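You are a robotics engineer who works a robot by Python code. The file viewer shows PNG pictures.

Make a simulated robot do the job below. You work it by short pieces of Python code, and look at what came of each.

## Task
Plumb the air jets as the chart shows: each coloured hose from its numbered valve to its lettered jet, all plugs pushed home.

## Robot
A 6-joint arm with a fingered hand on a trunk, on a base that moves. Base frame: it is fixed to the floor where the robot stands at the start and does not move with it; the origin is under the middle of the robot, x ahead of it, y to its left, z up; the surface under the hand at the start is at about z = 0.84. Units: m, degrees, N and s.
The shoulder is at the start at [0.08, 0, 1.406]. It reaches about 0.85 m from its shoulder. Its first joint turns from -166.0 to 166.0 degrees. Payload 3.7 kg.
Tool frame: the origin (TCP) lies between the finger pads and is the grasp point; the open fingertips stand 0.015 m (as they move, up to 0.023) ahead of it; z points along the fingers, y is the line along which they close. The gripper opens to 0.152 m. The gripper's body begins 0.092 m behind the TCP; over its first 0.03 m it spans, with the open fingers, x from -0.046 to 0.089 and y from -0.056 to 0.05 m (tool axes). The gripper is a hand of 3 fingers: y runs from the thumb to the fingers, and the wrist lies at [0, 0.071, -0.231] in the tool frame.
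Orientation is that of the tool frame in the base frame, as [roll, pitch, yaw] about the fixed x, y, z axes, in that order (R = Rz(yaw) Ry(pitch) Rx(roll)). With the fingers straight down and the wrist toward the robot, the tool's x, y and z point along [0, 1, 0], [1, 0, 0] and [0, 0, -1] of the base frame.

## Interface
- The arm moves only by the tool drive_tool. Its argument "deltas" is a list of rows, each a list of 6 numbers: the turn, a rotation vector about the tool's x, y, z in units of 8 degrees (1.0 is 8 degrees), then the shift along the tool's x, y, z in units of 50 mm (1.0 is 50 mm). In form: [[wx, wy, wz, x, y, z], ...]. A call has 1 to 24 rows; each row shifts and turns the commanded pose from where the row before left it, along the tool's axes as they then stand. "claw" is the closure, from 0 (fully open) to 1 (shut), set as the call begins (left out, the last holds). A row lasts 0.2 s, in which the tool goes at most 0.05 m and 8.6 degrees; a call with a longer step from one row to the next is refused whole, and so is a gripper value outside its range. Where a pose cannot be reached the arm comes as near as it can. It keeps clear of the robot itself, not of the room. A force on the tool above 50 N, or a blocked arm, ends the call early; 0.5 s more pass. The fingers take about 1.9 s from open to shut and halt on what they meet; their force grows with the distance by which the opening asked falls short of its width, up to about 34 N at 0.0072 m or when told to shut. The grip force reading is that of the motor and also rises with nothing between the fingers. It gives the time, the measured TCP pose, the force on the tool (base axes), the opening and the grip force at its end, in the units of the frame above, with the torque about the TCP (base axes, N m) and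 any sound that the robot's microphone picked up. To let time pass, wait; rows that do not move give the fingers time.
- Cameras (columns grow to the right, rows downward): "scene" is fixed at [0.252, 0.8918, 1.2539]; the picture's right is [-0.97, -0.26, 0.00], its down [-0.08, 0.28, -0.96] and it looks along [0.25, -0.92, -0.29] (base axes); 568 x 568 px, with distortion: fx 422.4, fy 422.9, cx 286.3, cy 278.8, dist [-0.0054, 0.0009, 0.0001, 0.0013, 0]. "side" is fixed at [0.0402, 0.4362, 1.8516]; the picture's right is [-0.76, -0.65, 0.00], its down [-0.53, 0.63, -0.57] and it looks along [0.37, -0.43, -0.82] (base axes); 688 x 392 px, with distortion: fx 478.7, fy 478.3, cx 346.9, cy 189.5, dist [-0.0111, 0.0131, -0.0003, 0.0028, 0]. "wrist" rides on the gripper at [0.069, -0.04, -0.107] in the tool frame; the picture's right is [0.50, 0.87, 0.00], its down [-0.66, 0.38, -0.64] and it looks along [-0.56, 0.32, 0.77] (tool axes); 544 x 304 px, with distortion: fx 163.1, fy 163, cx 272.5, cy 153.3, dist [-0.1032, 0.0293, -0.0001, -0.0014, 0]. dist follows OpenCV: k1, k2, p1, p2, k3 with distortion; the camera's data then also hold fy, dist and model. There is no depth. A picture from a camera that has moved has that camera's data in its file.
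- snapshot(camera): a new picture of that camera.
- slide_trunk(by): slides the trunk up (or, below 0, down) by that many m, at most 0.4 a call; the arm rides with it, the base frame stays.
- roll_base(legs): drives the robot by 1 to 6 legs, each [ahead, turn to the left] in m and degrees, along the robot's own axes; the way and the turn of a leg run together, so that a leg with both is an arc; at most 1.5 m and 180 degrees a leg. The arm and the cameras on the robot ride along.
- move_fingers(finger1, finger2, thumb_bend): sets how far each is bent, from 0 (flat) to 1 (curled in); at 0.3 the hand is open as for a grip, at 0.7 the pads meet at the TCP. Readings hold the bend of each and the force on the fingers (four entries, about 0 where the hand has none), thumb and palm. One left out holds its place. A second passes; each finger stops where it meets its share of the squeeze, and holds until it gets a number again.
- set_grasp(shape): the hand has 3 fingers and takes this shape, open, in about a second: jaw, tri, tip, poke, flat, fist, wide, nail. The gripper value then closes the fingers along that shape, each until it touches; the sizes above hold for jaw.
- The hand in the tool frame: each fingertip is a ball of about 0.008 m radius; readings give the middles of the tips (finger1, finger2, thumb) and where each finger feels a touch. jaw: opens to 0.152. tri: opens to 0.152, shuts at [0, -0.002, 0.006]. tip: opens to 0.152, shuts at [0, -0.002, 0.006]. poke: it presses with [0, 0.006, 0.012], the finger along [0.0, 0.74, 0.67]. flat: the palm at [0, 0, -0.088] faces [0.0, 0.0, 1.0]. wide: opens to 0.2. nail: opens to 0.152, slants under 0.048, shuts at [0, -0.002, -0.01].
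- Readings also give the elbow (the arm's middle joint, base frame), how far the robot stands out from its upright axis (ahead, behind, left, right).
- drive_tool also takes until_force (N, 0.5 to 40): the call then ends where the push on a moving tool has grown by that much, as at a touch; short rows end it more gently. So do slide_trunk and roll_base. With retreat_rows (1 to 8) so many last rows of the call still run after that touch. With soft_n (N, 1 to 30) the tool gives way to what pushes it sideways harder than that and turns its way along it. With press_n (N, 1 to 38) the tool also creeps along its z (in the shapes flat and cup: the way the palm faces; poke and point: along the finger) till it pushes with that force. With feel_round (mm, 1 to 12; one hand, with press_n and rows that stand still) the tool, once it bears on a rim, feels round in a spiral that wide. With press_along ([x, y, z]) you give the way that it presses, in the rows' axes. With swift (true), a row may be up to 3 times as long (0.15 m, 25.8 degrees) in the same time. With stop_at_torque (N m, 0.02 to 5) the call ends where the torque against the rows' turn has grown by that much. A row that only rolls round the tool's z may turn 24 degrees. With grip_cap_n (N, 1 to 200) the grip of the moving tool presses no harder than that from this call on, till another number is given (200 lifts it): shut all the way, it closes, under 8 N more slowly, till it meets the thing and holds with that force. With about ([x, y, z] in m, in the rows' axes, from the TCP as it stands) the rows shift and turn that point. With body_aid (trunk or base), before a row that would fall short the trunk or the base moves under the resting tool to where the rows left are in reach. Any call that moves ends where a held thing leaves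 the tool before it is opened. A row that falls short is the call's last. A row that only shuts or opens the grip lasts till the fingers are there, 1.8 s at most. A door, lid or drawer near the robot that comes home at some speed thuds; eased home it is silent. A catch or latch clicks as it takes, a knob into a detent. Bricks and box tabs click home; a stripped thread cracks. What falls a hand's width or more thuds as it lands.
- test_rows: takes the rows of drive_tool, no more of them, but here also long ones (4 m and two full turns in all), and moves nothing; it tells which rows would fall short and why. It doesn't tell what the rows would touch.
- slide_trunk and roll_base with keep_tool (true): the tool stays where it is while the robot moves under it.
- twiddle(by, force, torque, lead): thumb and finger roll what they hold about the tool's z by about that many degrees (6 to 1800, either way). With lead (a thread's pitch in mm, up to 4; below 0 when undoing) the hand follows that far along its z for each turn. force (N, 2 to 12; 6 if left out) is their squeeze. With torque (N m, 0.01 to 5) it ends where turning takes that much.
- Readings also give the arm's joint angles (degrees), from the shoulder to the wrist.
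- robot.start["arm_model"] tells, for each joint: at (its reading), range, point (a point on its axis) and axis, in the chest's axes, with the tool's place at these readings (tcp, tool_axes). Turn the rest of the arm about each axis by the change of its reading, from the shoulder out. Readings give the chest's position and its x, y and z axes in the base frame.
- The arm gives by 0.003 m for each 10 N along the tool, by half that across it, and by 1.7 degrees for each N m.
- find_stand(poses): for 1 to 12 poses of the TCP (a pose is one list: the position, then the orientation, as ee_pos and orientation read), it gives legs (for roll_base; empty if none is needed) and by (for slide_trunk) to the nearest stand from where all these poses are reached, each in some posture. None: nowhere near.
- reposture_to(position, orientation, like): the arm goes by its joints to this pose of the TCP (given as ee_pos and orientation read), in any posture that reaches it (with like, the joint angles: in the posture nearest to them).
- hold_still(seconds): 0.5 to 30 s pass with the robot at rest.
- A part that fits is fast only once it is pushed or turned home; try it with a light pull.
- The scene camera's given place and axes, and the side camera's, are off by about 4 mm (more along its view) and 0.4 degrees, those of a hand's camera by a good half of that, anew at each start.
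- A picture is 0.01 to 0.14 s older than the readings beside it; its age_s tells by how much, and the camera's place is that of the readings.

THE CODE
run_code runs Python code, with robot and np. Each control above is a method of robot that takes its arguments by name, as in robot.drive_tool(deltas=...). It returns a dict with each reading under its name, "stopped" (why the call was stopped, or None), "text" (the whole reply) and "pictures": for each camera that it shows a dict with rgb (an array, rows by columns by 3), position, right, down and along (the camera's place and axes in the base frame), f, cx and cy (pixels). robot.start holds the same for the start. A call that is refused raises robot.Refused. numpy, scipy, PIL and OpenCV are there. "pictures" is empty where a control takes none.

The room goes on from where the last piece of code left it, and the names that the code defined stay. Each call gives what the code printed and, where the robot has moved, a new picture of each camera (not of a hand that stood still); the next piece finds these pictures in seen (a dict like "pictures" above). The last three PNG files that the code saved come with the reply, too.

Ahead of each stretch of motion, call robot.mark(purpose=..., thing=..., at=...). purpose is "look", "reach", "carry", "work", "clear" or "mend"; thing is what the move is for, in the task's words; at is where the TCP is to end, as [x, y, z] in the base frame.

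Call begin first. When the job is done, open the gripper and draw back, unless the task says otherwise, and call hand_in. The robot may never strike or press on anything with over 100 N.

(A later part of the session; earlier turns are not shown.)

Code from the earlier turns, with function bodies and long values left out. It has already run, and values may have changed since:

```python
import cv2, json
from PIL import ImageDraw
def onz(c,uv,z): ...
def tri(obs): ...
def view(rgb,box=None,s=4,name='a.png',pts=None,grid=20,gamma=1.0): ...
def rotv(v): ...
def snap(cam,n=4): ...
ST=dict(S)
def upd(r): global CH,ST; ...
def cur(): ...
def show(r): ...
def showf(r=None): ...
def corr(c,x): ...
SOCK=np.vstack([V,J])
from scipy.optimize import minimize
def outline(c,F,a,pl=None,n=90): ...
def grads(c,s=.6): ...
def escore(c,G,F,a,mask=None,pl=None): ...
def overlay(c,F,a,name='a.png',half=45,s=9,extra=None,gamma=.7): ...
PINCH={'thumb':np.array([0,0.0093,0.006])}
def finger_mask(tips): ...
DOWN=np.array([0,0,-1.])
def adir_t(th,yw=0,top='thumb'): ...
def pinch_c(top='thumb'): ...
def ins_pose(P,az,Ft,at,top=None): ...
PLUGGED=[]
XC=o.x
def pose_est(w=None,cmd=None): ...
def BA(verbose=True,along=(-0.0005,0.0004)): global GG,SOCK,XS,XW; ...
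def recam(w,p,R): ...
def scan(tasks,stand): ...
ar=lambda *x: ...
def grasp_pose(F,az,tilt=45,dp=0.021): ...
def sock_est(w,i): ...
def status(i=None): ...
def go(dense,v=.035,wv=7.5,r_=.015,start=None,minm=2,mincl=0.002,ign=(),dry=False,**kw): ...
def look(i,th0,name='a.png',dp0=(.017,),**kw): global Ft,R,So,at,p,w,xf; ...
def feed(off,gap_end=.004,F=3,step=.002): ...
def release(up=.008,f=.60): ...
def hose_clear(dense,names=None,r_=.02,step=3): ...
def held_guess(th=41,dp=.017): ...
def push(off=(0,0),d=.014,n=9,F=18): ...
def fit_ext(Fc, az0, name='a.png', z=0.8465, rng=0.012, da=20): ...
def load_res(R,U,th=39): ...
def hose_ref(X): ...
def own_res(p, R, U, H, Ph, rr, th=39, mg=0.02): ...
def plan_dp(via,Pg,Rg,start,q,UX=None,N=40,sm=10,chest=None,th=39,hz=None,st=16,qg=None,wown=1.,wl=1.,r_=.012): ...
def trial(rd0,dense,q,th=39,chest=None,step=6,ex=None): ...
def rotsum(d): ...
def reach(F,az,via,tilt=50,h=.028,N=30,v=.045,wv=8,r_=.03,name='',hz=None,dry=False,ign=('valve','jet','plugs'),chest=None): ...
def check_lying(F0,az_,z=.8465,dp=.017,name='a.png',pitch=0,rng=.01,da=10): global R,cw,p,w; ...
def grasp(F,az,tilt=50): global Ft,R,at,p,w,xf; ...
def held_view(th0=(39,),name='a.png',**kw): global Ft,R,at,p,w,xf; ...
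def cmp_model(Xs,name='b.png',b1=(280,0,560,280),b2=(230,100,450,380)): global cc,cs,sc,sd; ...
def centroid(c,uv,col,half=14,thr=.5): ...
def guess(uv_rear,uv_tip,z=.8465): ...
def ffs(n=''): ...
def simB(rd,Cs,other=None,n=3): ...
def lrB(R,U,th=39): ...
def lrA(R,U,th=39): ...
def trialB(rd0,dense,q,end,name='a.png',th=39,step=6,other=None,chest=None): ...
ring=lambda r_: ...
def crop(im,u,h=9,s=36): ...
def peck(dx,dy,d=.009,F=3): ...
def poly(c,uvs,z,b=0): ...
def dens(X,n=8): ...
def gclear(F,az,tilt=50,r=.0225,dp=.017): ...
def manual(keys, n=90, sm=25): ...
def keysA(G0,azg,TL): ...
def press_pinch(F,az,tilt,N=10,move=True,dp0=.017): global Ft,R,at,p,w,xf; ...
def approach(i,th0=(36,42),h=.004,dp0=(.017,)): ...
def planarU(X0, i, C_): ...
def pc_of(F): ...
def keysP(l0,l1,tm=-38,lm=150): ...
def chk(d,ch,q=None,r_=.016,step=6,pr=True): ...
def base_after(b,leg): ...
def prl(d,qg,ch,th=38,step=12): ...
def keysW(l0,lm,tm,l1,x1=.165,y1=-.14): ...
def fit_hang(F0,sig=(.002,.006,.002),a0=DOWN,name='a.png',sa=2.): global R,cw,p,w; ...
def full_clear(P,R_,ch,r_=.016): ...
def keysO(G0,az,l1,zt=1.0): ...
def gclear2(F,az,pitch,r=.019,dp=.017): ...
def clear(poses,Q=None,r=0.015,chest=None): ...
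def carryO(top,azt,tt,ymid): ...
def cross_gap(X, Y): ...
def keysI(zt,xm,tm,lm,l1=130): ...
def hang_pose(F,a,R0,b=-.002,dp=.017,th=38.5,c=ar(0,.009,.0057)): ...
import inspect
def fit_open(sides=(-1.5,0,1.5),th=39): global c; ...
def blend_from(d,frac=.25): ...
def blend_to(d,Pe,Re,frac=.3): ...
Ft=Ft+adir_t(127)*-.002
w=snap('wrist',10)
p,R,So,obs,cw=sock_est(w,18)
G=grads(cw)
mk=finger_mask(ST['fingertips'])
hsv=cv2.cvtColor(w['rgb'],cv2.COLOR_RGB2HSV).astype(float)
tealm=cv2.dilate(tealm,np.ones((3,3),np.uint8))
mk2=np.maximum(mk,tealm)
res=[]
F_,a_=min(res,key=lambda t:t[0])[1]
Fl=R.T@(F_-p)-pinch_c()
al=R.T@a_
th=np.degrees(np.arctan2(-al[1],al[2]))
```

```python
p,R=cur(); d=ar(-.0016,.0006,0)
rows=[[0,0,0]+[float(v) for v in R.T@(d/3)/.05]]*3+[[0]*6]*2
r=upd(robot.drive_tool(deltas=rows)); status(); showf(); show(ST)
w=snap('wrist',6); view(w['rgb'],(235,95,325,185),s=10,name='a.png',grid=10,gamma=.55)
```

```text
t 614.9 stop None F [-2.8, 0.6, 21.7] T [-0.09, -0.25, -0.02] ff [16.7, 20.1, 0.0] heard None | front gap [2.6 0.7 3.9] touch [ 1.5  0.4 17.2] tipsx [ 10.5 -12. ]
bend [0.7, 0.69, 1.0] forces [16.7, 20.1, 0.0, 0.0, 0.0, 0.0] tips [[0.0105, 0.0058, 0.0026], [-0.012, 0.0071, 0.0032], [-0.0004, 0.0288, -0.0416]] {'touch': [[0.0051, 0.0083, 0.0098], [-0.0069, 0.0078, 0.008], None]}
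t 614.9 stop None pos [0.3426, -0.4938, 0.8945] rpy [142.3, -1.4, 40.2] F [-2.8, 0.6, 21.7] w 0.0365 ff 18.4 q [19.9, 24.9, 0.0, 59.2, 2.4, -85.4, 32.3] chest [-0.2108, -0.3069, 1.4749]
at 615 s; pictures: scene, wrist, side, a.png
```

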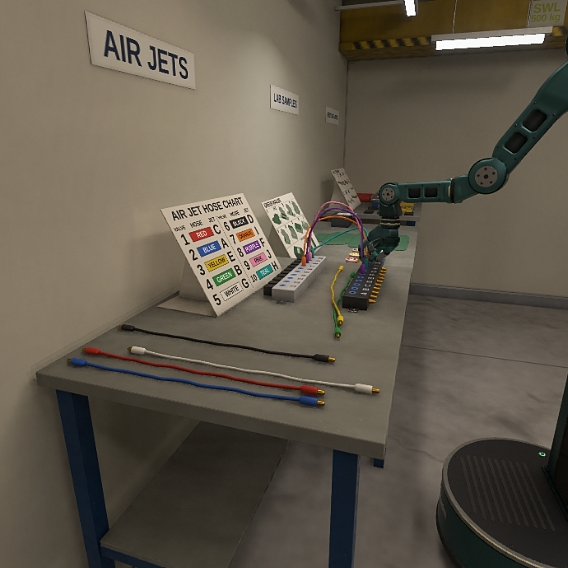

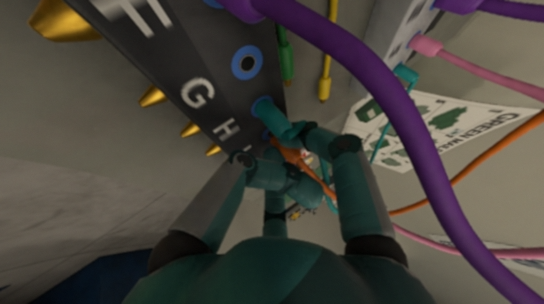

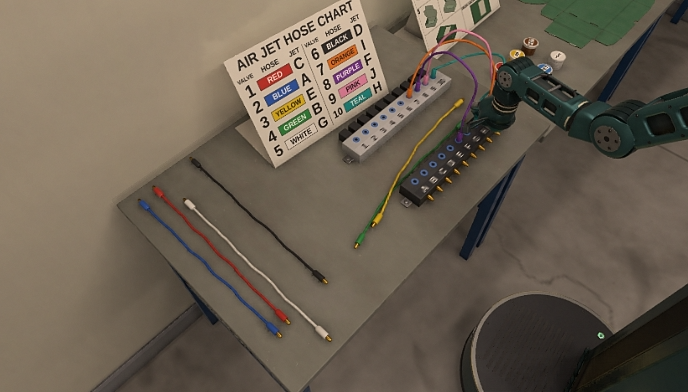

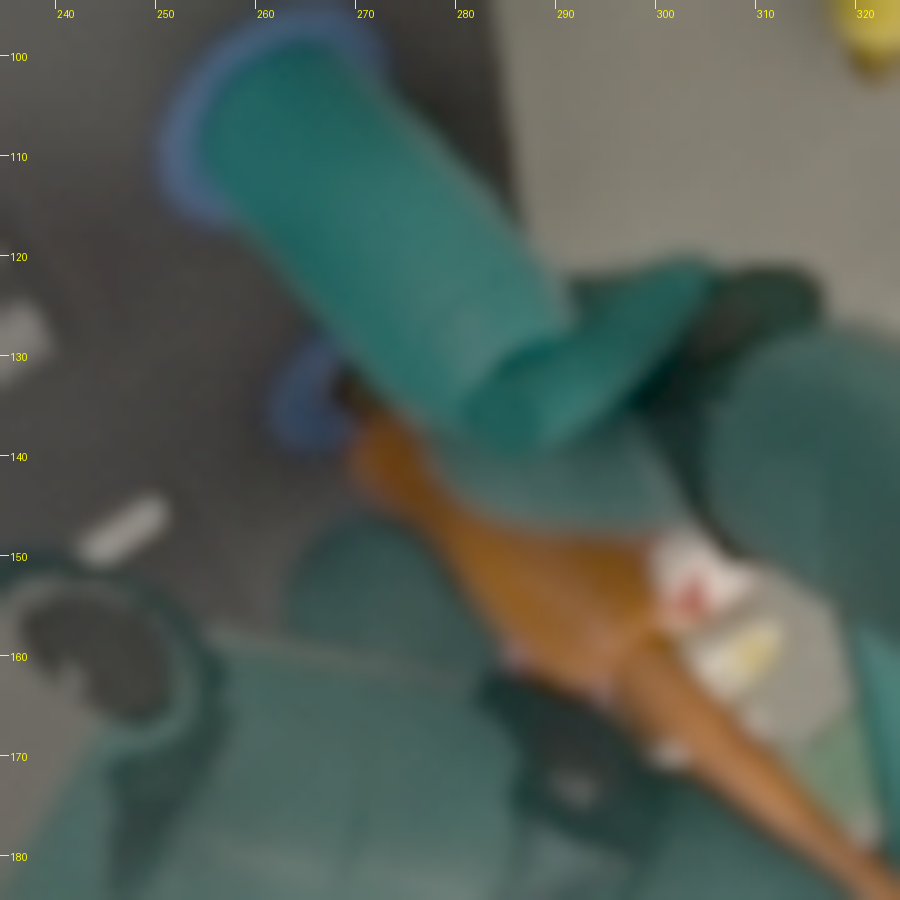

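```python
p,R=cur(); d=ar(-.0016,.0002,-.007)
rows=[[0,0,0]+[float(v) for v in R.T@(d/5)/.05]]*5+[[0]*6]*2
r=upd(robot.drive_tool(deltas=rows,until_force=11)); status(); showf(); show(ST)
w=snap('wrist',6); view(w['rgb'],(235,95,325,185),s=10,name='a.png',grid=10,gamma=.55)
```

```text
t 616.8 stop None F [-3.1, 1.8, 19.4] T [0.01, -0.3, 0.04] ff [20.0, 21.8, 0.1] heard snap | front gap [ 0.8  2.2 -5.1] touch [-0.3  1.2  7.6] tipsx [ 10.5 -12. ]
bend [0.69, 0.68, 1.0] forces [20.0, 21.8, 0.1, 0.0, 0.0, 0.1] tips [[0.0105, 0.0058, 0.0026], [-0.012, 0.0071, 0.0032], [-0.0004, 0.0288, -0.0416]] {'touch': [[0.006, 0.007, 0.0103], [-0.0086, 0.0092, 0.0091], None], 'heard': 'snap'}
t 616.8 stop None pos [0.3402, -0.4924, 0.8846] rpy [142.4, -1.6, 40.4] F [-3.1, 1.8, 19.4] w 0.0365 ff 20.7 q [20.0, 25.0, 0.0, 57.3, 2.7, -83.7, 31.8] chest [-0.2107, -0.3066, 1.4749]
at 617 s; pictures: scene, wrist, side, a.png
```

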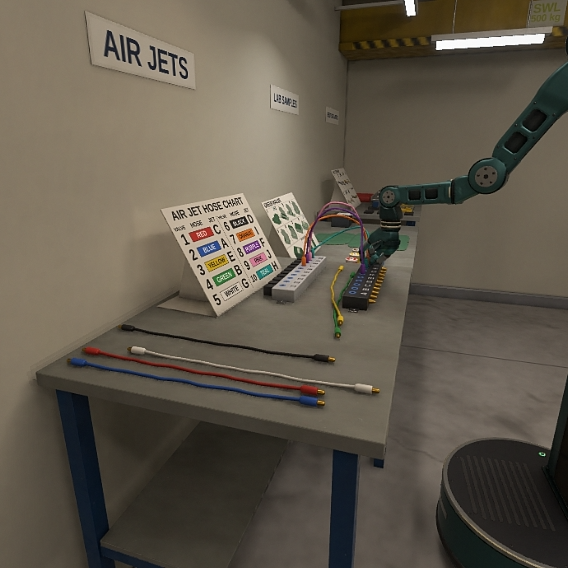

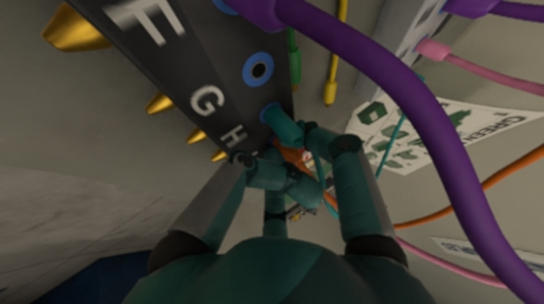

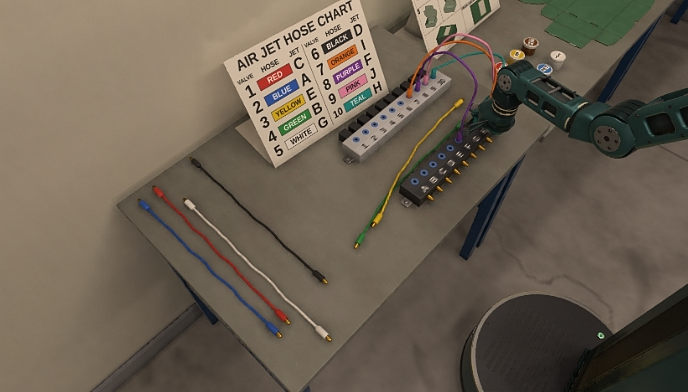

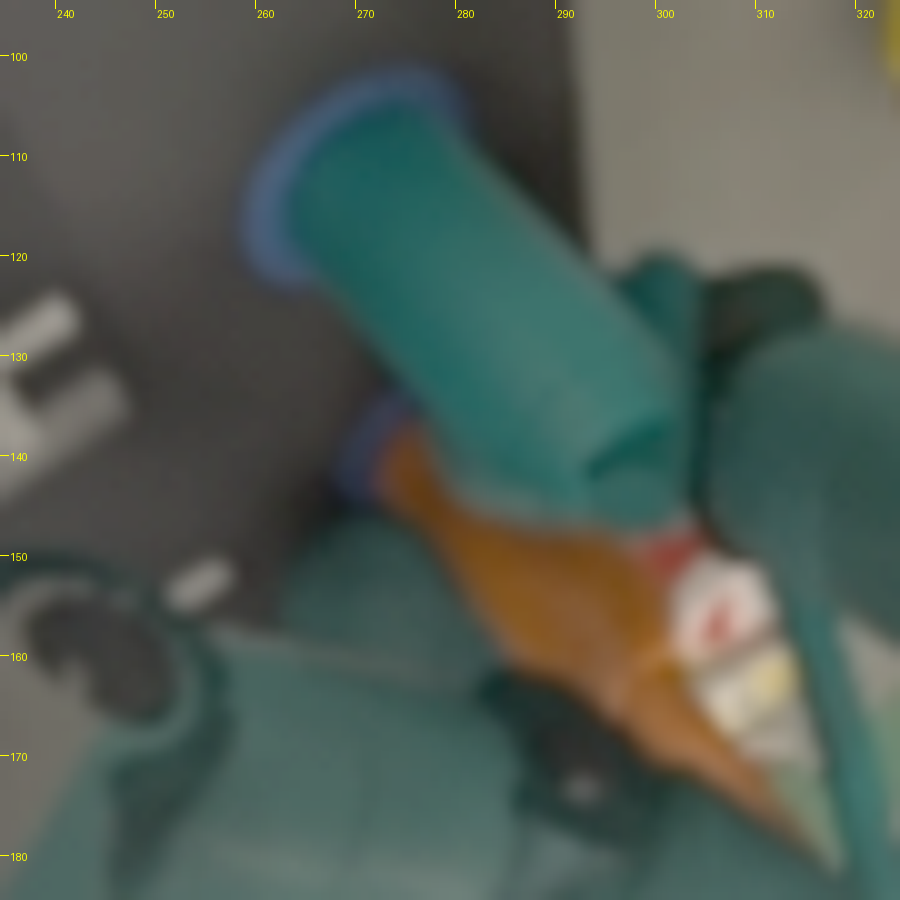

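```python
r=release(.006,.645); PLUGGED.append(18)
p,R=cur(); status()
K3=[(p+R@PINCH['thumb'],130.3,-37.6),(p+R@PINCH['thumb']+[-.001,.001,.03],130,-38),(ar(.332,-.502,.955),130,-40),(ar(.30,-.50,.99),135,-46),(ar(.27,-.49,1.02),140,-50)]
d=blend_from(manual(K3,n=60,sm=8),.3)
print(hose_clear(d,['teal','pink','purple'],step=5))
r=go(d,v=.022,mincl=-.006,until_force=12); showf()
sd=snap('side',6); sc=snap('scene',6)
view(sd['rgb'],(360,0,560,170),s=5,name='a.png',gamma=.8); view(sc['rgb'],(270,160,440,320),s=5,name='b.png',gamma=.8)
```

```text
t 617.6 stop None F [1.4, -0.2, 8.6] T [0.07, -0.2, 0.01] ff [16.4, 16.6, 0.0] heard None | front gap [ 0.3  2.4 -5.4] touch [0.5 1.  7.8] tipsx [ 10.4 -12. ]
bend [0.64, 0.64, 0.99] forces [0.1, 6.4, 0.0, 0.1, 0.0, 0.0] tips [[0.0177, 0.0103, 0.0061], [-0.0178, 0.0099, 0.0063], [-0.0005, 0.0295, -0.0399]] {'touch': [None, [-0.0192, 0.0048, 0.0161], None]}
t 618.9 stop None F [-3.2, 0.4, 11.2] T [-0.05, -0.07, -0.07] ff [0.1, 6.4, 0.0] heard None | front gap [-2.4  1.7 -4.2] touch None tipsx [ 17.7 -17.8]
[(0.009, 2), (0.002, 8), (-0.003, 8), (0.003, 9), (0.001, 1), (-0.005, 0), (-0.005, 0), (0.007, 0), (0.02, 0), (0.033, 0), (0.046, 0), (0.06, 0), (0.071, 0)]
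rows 9 margin 7.9 step 8.1 q3min 61 {'table': (0.0465, 0, 4), 'jet': (0.0111, 0, 4), 'plugs': (-0.0038, 1, 0)} qend [  21.    4.  113.   -4. -107.   20.]
t 626.0 stop None pos [0.2624, -0.4826, 1.0146] rpy [130.7, 0.2, 50.2] F [-0.3, 0.2, 0.7] w 0.0377 ff 0.0 q [20.6, 3.4, 0.0, 112.6, -3.9, -107.2, 20.3] chest [-0.2066, -0.3082, 1.4754]
bend [0.64, 0.64, 1.0] forces [0.0, 0.0, 0.0, 0.0, 0.0, 0.0] tips [[0.0174, 0.0104, 0.0055], [-0.0165, 0.0094, 0.006], [0.0, 0.0281, -0.0401]] {}
at 626 s; pictures: scene, wrist, side, a.png, b.png
```

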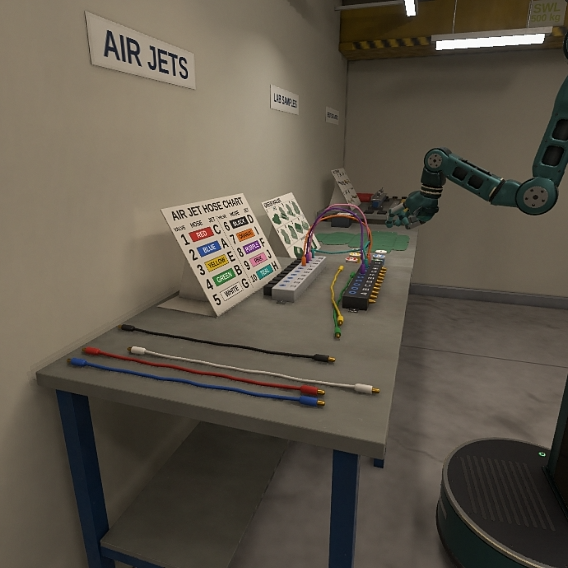

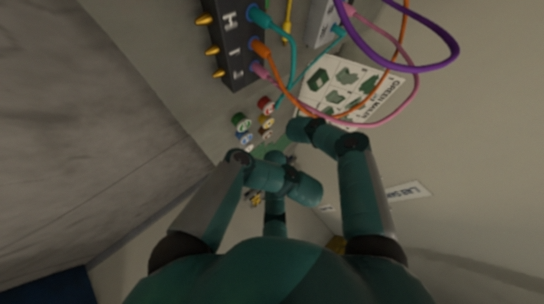

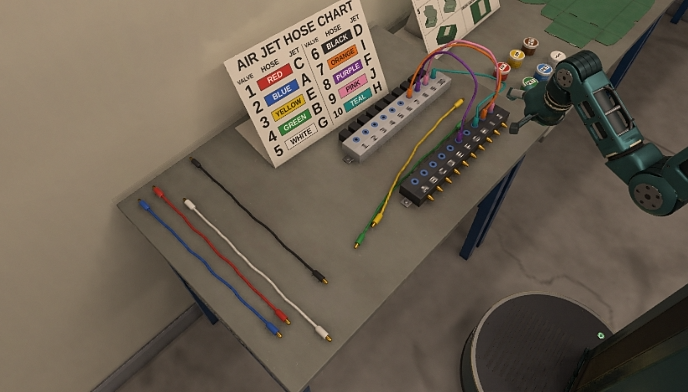

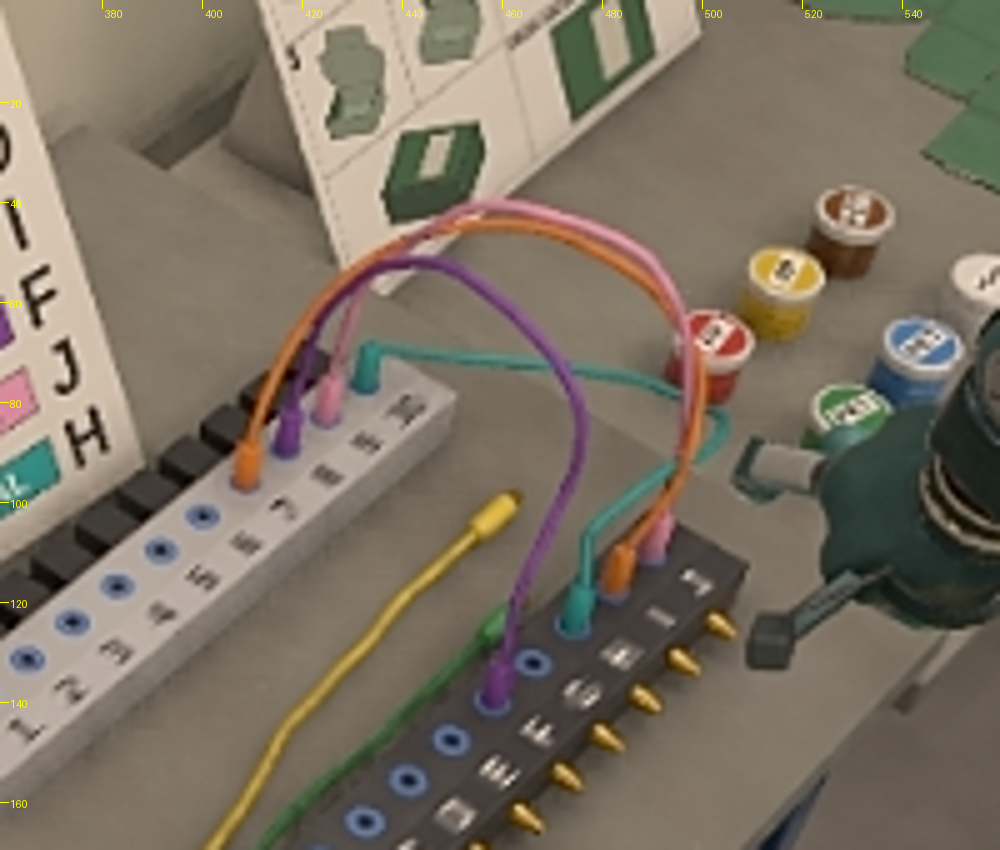

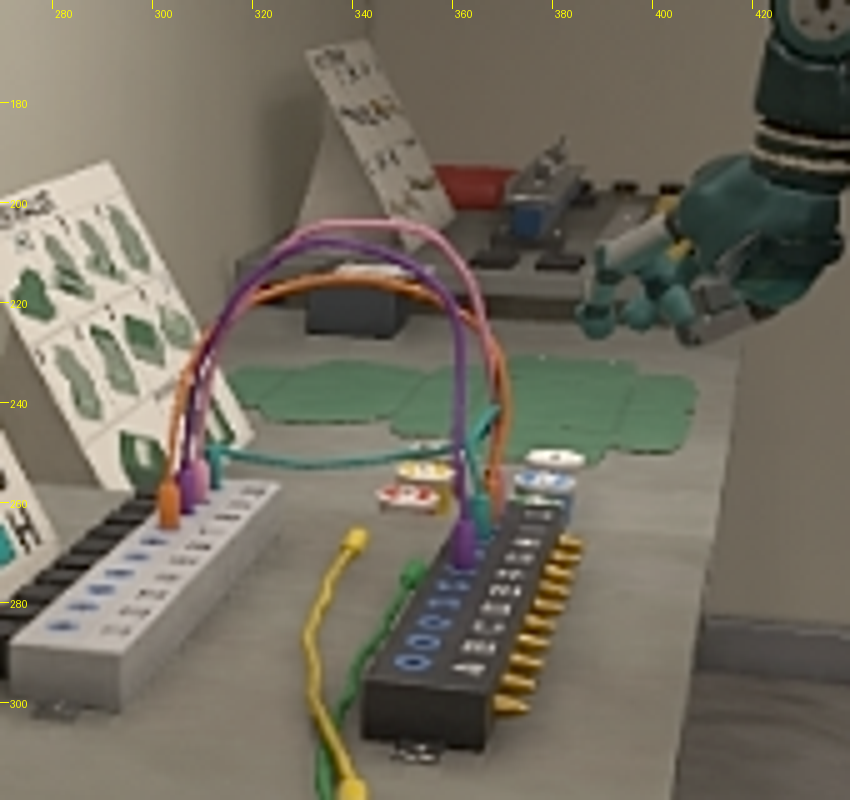

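```python
w=snap('wrist',10); p,R=pose_est(w); cw=corr(recam(w,p,R),XW); G=grads(cw)
def seat_fit(i,cw=None,G=None,S_=None,gs=(0,2,4,6,8)):
    out=[]
    for g in gs:
        f=lambda x:-escore(cw,G,(SOCK[i] if S_ is None else S_)+ar(x[0],x[1],g)/1e3,DOWN)+.004*((x/1.5)**2).sum()
        o=minimize(f,np.zeros(2),method='Nelder-Mead',options=dict(initial_simplex=np.vstack([np.zeros(2),np.eye(2)]))); out.append((g,np.round(o.x,1).tolist(),round(-o.fun,3)))
    return out
box=(235,0,295,95); s=10
im=view(w['rgb'],box,s,None,grid=10,gamma=.55); dr=ImageDraw.Draw(im)
for i in (17,18,19):
    print(i,seat_fit(i,cw,G))
    for u in outline(cw,SOCK[i],DOWN)[0]:
        X=(u[0]+.5-box[0])*s;Y=(u[1]+.5-box[1])*s; dr.ellipse([X-1,Y-1,X+1,Y+1],fill=(255,255,0))
im.save('a.png')
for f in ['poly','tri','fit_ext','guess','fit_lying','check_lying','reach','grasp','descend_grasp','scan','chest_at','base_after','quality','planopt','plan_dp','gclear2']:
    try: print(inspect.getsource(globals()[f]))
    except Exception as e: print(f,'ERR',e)
```

```text
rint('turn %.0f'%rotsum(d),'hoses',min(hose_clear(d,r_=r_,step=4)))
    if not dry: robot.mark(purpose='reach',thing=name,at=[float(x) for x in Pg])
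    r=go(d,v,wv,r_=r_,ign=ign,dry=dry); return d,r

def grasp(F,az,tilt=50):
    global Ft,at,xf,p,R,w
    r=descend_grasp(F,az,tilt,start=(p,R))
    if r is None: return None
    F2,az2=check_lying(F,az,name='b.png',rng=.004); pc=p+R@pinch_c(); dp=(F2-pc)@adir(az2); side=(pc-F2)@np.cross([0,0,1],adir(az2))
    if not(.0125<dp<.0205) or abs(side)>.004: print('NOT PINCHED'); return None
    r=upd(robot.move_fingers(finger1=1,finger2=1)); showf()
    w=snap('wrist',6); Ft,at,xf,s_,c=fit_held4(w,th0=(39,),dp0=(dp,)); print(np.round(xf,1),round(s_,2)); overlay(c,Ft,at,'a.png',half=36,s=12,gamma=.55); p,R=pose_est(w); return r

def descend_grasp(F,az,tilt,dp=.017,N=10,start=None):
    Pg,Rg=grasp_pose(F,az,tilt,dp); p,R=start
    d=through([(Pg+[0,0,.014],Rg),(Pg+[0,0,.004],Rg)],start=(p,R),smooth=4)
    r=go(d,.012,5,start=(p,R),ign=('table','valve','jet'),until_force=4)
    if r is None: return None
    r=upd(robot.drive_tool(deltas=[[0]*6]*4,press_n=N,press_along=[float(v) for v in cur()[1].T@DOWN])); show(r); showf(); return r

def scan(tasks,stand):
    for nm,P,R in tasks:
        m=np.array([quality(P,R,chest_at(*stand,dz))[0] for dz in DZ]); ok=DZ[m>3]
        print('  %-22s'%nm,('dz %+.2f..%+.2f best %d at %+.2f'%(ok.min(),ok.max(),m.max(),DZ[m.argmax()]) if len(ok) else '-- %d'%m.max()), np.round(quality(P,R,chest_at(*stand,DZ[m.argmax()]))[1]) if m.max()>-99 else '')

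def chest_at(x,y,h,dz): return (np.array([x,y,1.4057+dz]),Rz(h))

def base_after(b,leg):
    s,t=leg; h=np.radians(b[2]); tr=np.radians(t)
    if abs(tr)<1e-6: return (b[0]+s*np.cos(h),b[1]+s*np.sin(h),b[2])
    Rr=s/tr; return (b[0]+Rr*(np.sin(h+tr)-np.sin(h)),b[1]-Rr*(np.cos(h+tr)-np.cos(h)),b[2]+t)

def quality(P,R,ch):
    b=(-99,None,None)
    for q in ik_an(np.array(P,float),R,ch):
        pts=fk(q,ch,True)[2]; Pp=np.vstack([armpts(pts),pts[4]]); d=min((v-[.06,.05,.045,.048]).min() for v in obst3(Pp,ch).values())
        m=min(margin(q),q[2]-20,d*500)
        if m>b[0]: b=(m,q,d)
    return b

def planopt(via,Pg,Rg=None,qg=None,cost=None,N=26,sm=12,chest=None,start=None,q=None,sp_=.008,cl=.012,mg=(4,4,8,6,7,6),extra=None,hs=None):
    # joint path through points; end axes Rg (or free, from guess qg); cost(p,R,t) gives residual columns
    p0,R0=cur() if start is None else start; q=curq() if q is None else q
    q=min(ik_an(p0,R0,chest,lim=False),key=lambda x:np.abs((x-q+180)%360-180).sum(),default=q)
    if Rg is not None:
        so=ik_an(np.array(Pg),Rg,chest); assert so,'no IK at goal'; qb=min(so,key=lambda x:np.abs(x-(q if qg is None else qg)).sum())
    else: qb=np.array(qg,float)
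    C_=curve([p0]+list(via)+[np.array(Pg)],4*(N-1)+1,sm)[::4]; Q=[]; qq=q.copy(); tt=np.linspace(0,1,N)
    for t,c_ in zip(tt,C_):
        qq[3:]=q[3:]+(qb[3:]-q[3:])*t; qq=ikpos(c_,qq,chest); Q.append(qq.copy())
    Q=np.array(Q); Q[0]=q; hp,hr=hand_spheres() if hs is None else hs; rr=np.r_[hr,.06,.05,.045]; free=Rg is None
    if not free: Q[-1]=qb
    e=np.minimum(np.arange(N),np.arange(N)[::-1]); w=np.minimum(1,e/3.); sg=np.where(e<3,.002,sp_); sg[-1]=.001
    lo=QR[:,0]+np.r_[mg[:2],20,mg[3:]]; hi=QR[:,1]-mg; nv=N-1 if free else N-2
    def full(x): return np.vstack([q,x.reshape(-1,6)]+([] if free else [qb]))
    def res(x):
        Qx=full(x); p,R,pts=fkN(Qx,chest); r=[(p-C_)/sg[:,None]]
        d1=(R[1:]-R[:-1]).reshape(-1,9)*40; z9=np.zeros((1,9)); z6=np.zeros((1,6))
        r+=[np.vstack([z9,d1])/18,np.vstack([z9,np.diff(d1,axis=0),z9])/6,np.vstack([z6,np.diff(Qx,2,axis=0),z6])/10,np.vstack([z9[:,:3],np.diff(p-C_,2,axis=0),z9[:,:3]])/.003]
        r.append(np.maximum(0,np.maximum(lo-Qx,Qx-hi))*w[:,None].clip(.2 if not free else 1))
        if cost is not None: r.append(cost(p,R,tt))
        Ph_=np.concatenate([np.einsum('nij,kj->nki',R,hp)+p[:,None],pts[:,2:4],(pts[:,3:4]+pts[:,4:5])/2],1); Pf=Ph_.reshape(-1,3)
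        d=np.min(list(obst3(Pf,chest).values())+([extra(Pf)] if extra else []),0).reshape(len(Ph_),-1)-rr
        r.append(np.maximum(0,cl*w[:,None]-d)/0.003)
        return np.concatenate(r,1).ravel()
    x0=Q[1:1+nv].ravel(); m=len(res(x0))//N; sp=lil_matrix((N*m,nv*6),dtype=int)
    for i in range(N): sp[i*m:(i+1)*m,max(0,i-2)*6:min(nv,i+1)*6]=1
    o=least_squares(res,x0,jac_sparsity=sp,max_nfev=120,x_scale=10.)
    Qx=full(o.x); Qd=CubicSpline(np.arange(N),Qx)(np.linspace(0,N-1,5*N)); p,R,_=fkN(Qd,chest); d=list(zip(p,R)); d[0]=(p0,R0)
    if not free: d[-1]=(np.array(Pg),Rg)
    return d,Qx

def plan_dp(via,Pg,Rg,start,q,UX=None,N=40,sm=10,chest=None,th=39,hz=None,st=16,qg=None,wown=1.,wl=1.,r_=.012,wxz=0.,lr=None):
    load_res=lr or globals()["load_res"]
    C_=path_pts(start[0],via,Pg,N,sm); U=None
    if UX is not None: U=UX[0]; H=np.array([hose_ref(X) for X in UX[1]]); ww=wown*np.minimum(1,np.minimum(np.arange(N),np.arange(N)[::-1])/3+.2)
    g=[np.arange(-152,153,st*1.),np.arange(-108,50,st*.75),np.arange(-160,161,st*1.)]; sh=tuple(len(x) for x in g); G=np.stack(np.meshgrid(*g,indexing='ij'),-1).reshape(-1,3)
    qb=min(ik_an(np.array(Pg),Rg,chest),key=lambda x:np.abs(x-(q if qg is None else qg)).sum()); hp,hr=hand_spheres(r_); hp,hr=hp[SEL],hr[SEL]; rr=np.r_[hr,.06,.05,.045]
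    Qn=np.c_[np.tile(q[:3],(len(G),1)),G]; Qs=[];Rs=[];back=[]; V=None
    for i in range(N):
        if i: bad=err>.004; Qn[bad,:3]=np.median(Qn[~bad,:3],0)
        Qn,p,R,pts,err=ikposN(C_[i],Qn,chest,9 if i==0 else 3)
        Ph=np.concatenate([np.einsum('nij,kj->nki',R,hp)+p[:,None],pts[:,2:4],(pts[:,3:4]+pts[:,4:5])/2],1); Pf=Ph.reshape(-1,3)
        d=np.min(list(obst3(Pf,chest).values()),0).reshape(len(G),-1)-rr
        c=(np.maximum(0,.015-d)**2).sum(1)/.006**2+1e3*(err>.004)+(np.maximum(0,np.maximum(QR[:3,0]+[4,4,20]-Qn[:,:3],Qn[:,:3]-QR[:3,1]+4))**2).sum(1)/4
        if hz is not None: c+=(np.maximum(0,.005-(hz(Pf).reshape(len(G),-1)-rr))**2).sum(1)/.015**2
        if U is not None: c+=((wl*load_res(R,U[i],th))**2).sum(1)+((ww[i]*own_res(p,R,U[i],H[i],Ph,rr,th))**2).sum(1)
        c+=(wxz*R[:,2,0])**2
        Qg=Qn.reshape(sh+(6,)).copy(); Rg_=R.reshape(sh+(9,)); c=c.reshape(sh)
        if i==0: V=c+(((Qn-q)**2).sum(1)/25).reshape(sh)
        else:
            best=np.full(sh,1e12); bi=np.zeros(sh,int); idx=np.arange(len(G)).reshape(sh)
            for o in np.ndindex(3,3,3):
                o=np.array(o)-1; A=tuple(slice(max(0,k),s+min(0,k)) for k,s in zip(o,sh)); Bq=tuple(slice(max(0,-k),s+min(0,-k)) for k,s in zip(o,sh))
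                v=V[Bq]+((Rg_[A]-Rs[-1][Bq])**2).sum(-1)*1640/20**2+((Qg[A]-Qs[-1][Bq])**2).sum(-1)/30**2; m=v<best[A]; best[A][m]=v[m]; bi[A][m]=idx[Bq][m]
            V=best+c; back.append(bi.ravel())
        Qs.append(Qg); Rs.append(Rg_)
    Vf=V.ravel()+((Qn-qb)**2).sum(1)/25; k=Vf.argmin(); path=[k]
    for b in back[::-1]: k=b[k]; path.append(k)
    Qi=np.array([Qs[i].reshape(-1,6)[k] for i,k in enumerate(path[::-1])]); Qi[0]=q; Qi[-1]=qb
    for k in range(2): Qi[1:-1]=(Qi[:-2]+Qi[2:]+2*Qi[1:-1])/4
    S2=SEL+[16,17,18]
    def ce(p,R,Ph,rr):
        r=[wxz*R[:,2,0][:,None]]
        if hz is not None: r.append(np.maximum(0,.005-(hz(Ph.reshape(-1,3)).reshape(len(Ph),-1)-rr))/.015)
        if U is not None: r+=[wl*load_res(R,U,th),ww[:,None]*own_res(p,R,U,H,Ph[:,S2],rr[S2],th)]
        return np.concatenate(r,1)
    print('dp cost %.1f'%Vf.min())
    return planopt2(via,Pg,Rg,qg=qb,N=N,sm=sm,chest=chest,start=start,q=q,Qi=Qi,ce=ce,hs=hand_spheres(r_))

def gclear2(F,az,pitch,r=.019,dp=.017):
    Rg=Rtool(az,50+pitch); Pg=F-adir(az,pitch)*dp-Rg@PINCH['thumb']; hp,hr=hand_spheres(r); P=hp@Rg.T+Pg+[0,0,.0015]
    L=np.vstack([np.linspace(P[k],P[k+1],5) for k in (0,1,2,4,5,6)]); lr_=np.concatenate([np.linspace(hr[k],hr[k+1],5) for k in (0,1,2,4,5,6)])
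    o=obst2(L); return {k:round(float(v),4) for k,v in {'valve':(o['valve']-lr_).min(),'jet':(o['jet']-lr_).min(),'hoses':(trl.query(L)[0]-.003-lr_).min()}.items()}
at 626 s; pictures: a.png
```

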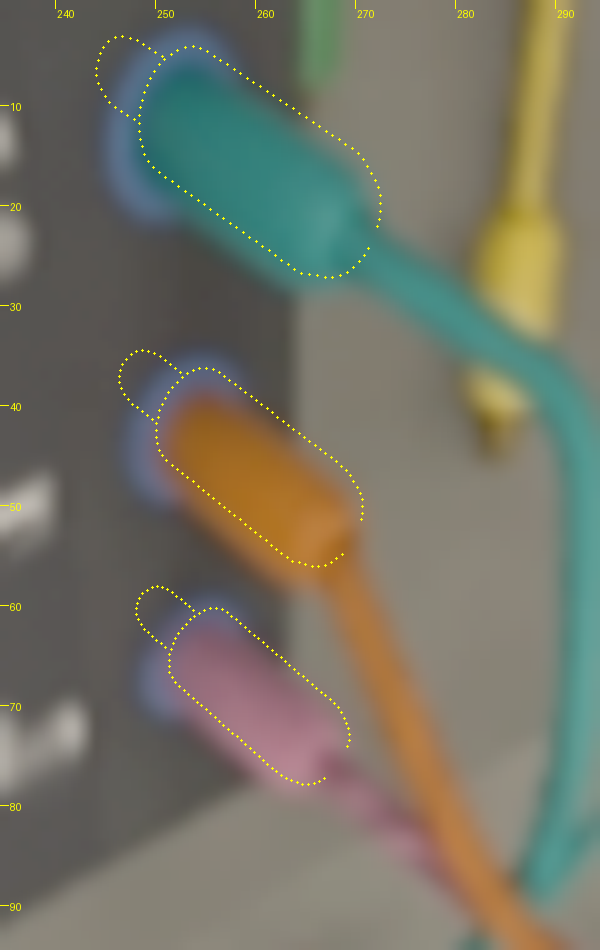

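```python
sd=snap('side',10); sc=snap('scene',10); cs=corr(sd,XS); cc=corr(sc,XC); cc['cx']+=1
view(sd['rgb'],(110,110,350,350),s=4.5,name='a.png',gamma=.8); view(sc['rgb'],(50,280,400,420),s=4,name='b.png',gamma=.8)
```

```text
at 626 s; pictures: a.png, b.png
```

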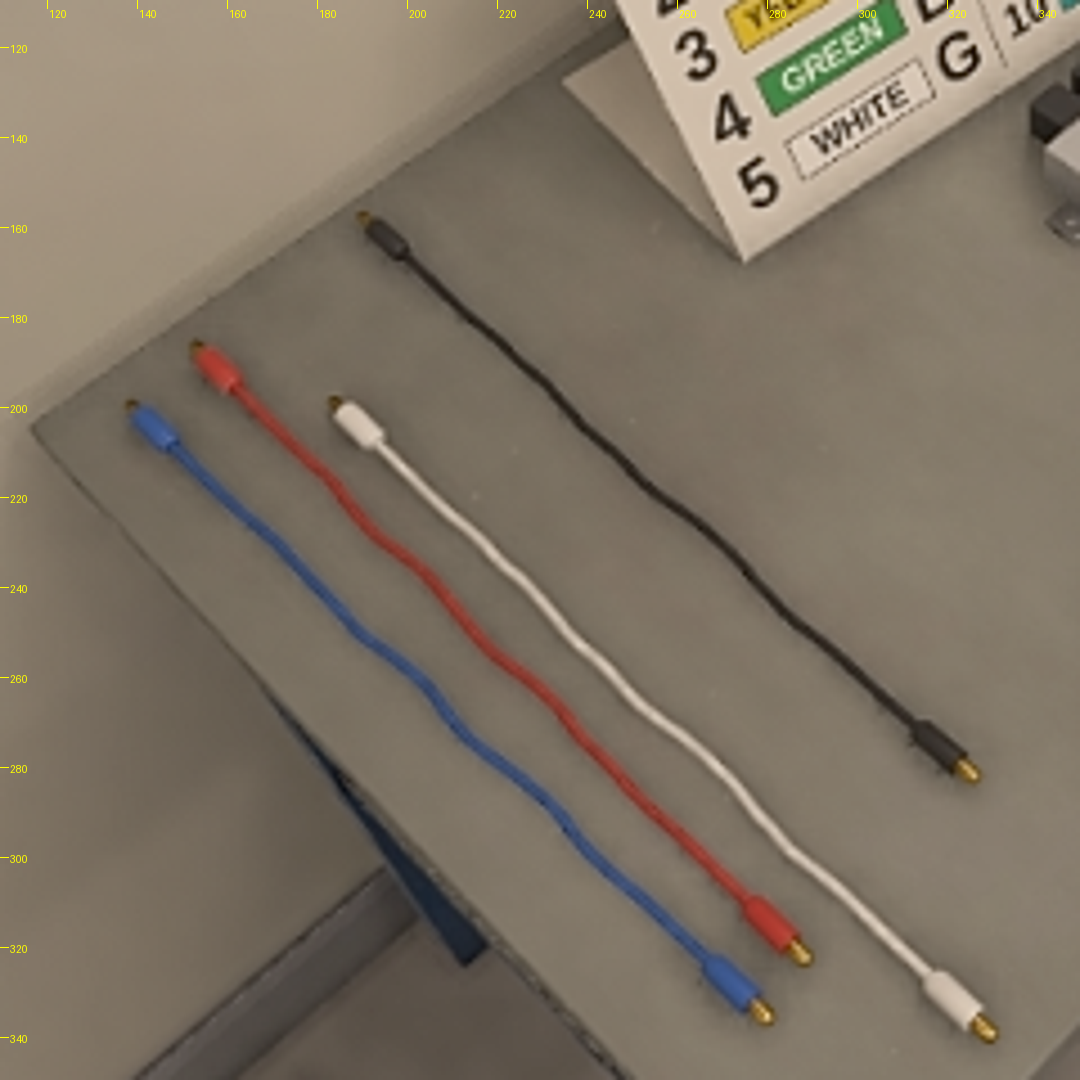

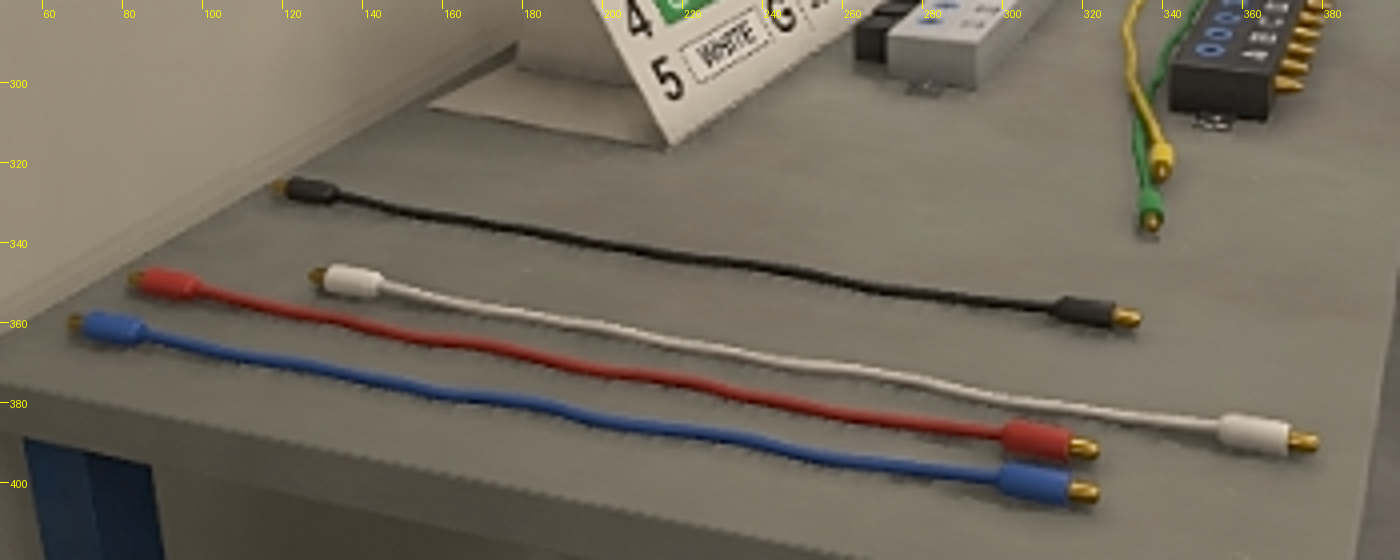

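```python
def s2(u,v): return (110+u/4.5-.5,110+v/4.5-.5)
def c2(u,v): return (50+u/4-.5,280+v/4-.5)
E={'black far':((362,215),(408,256),(274,186),(338,194)),'black near':((976,778),(915,725),(1140,319),(1055,308)),
'white far':((333,400),(382,441),(310,276),(382,285)),'white near':((993,1037),(928,976),(1318,441),(1218,428)),
'red far':((195,345),(238,386),(130,278),(200,288)),'red near':((808,961),(748,903),(1098,448),(1000,436)),
'blue far':((130,404),(174,446),(68,322),(144,331)),'blue near':((770,1020),(707,960),(1099,492),(998,480))}
for k,(a,b,c_,d_) in E.items():
    T,e=tri([(cs,s2(*a)),(cc,c2(*c_))]); Rr,e2=tri([(cs,s2(*b)),(cc,c2(*d_))])
    print(k,'tri tip',np.round(T,3),'rear',np.round(Rr,3),'| side',np.round(onz(cs,s2(*a),.8465),3),np.round(onz(cs,s2(*b),.8465),3),'| scene',np.round(onz(cc,c2(*c_),.8465),3))
Fb,azb=fit_ext(*guess(s2(408,256),s2(362,215)))
BLK=poly(cs,[s2(*u) for u in [(408,256),(470,318),(545,385),(590,428),(650,488),(715,538),(780,608),(850,665),(915,725),(976,778)]],.843); print(np.round(BLK,3))
Ft0,at0=held_guess(42,.017)
tasks=[('pick',)+grasp_pose(Fb,azb,50,.017)]+[('D %d'%l,)+ins_pose(SOCK[13]+[0,0,-.01],l,Ft0,at0) for l in (215,235,255)]+[('D hover 235',)+ins_pose(SOCK[13]+[0,0,.06],235,Ft0,at0)]
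for st in [(.15,-.03,0),(.15,-.1,10),(.1,-.15,10),(.1,-.25,20),(.05,-.1,10),(.0,-.1,10),(0,.0,0),(0,-.3,10)]:
    print(st); scan(tasks,st)
```

```text
black far tri tip [0.882 0.092 0.84 ] rear [0.836 0.095 0.841] | side [0.871 0.094 0.846] [0.827 0.096 0.846] | scene [0.877 0.103 0.846]
black near tri tip [0.36  0.123 0.842] rear [0.404 0.121 0.841] | side [0.359 0.124 0.846] [0.402 0.123 0.846] | scene [0.358 0.132 0.846]
white far tri tip [0.791 0.187 0.838] rear [0.748 0.186 0.839] | side [0.78  0.188 0.846] [0.738 0.188 0.846] | scene [0.786 0.199 0.846]
white near tri tip [0.268 0.214 0.842] rear [0.311 0.212 0.84 ] | side [0.268 0.215 0.846] [0.31  0.213 0.846] | scene [0.266 0.222 0.846]
red far tri tip [0.881 0.215 0.838] rear [0.837 0.216 0.84 ] | side [0.87  0.215 0.846] [0.828 0.217 0.846] | scene [0.875 0.226 0.846]
red near tri tip [0.359 0.243 0.841] rear [0.403 0.241 0.838] | side [0.358 0.244 0.846] [0.4   0.243 0.846] | scene [0.358 0.252 0.846]
blue far tri tip [0.877 0.263 0.838] rear [0.832 0.264 0.84 ] | side [0.864 0.263 0.846] [0.823 0.264 0.846] | scene [0.871 0.274 0.846]
blue near tri tip [0.353 0.275 0.84 ] rear [0.397 0.274 0.838] | side [0.352 0.276 0.846] [0.395 0.275 0.846] | scene [0.351 0.284 0.846]
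[0.8583 0.0948 0.8465] -3.9 0.62
[[0.83  0.095 0.843]
 [0.768 0.101 0.843]
 [0.701 0.104 0.843]
 [0.66  0.107 0.843]
 [0.607 0.112 0.843]
 [0.558 0.111 0.843]
 [0.502 0.118 0.843]
 [0.451 0.118 0.843]
 [0.403 0.121 0.843]
 [0.361 0.123 0.843]]
(0.15, -0.03, 0)
  pick                   dz -0.19..-0.01 best 31 at -0.08 [ -20.   22.   62. -105.  -25.  -74.]
  D 215                  dz -0.01..+0.07 best 26 at +0.07 [  85.   11.   77.    2.  -88. -120.]
  D 235                  dz -0.01..+0.07 best 28 at +0.07 [  81.   17.   68.    1.  -86. -136.]
  D 255                  dz -0.05..+0.07 best 20 at +0.07 [  76.   22.   60.    1.  -84. -151.]
  D hover 235            dz +0.07..+0.07 best 12 at +0.07 [  81.   16.   85.    1. -102. -136.]
(0.15, -0.1, 10)
  pick                   dz -0.19..-0.05 best 31 at -0.08 [ -17.   27.   53. -107.  -32.  -70.]
  D 215                  dz -0.01..+0.07 best 23 at +0.07 [  93.    1.   89.    2.  -91. -118.]
  D 235                  dz -0.01..+0.07 best 24 at +0.07 [  89.    7.   82.    1.  -90. -134.]
  D 255                  dz -0.01..+0.07 best 23 at +0.07 [  84.   11.   76.    1.  -89. -149.]
  D hover 235            dz +0.07..+0.07 best 9 at +0.07 [  89.    6.   98.    1. -106. -134.]
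(0.1, -0.15, 10)
  pick                   dz -0.22..-0.15 best 25 at -0.19 [-19.  39.  54. -85. -33. -96.]
  D 215                  dz -0.01..+0.07 best 23 at +0.07 [  81.   -5.   96.    2.  -91. -106.]
  D 235                  dz -0.01..+0.07 best 23 at +0.07 [  78.    1.   89.    2.  -91. -123.]
  D 255                  dz -0.01..+0.07 best 24 at +0.07 [  73.    6.   83.    1.  -91. -138.]
  D hover 235            dz +0.07..+0.07 best 8 at +0.07 [  78.    1.  105.    2. -106. -122.]
(0.1, -0.25, 20)
  pick                   dz -0.29..-0.22 best 22 at -0.26 [-17.  52.  42. -85. -41. -97.]
  D 215                  dz -0.01..+0.07 best 25 at +0.07 [ 82. -18. 107.   2. -89. -97.]
  D 235                  dz -0.01..+0.07 best 23 at +0.07 [  79.  -12.  102.    2.  -91. -114.]
  D 255                  dz -0.01..+0.07 best 23 at +0.07 [  74.   -6.   97.    2.  -92. -129.]
  D hover 235            dz +0.07..+0.07 best 8 at +0.07 [  79.  -12.  117.    2. -106. -113.]
(0.05, -0.1, 10)
  pick                   dz -0.26..-0.19 best 22 at -0.22 [-12.  45.  51. 101.  26.  78.]
  D 215                  dz -0.01..+0.07 best 25 at +0.07 [  76.    6.   83.    2.  -90. -101.]
  D 235                  dz -0.01..+0.07 best 27 at +0.07 [  74.   13.   74.    2.  -88. -119.]
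  D 255                  dz -0.05..+0.07 best 29 at +0.07 [  70.   19.   65.    1.  -85. -135.]
  D hover 235            dz +0.07..+0.07 best 11 at +0.07 [  74.   12.   90.    2. -103. -118.]
(0.0, -0.1, 10)
  pick                   dz -0.33..-0.29 best 14 at -0.29 [-10.  59.  35.  99.  24.  80.]
  D 215                  dz -0.01..+0.07 best 27 at +0.07 [ 68.  10.  78.   2. -88. -93.]
  D 235                  dz -0.05..+0.07 best 29 at +0.07 [  67.   17.   67.    2.  -85. -112.]
  D 255                  dz -0.05..+0.07 best 33 at +0.07 [  64.   25.   55.    2.  -81. -129.]
  D hover 235            dz +0.02..+0.07 best 13 at +0.07 [  67.   16.   84.    2. -101. -112.]
(0, 0.0, 0)
  pick                   dz -0.29..-0.22 best 20 at -0.26 [-12.  51.  46. 112.  17.  67.]
  D 215                  dz -0.05..+0.07 best 34 at +0.07 [  65.   25.   54.    2.  -80. -100.]
  D 235                  dz -0.08..+0.07 best 28 at +0.02 [  63.   31.   54.    2.  -87. -118.]
  D 255                  dz -0.12..+0.02 best 25 at -0.01 [  60.   38.   50.    1.  -89. -135.]
  D hover 235            dz -0.01..+0.07 best 22 at +0.07 [  63.   31.   61.    2.  -92. -118.]
(0, -0.3, 10)
  pick                   -- -99 
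  D 215                  dz -0.01..+0.07 best 24 at +0.07 [ 39. -14. 104.   2. -89. -64.]
  D 235                  dz -0.01..+0.07 best 24 at +0.07 [ 41.  -8.  99.   2. -90. -86.]
  D 255                  dz -0.01..+0.07 best 24 at +0.07 [  40.   -1.   92.    2.  -91. -105.]
  D hover 235            dz +0.07..+0.07 best 9 at +0.07 [  41.   -8.  114.    2. -106.  -86.]
at 626 s; pictures: a.png
```

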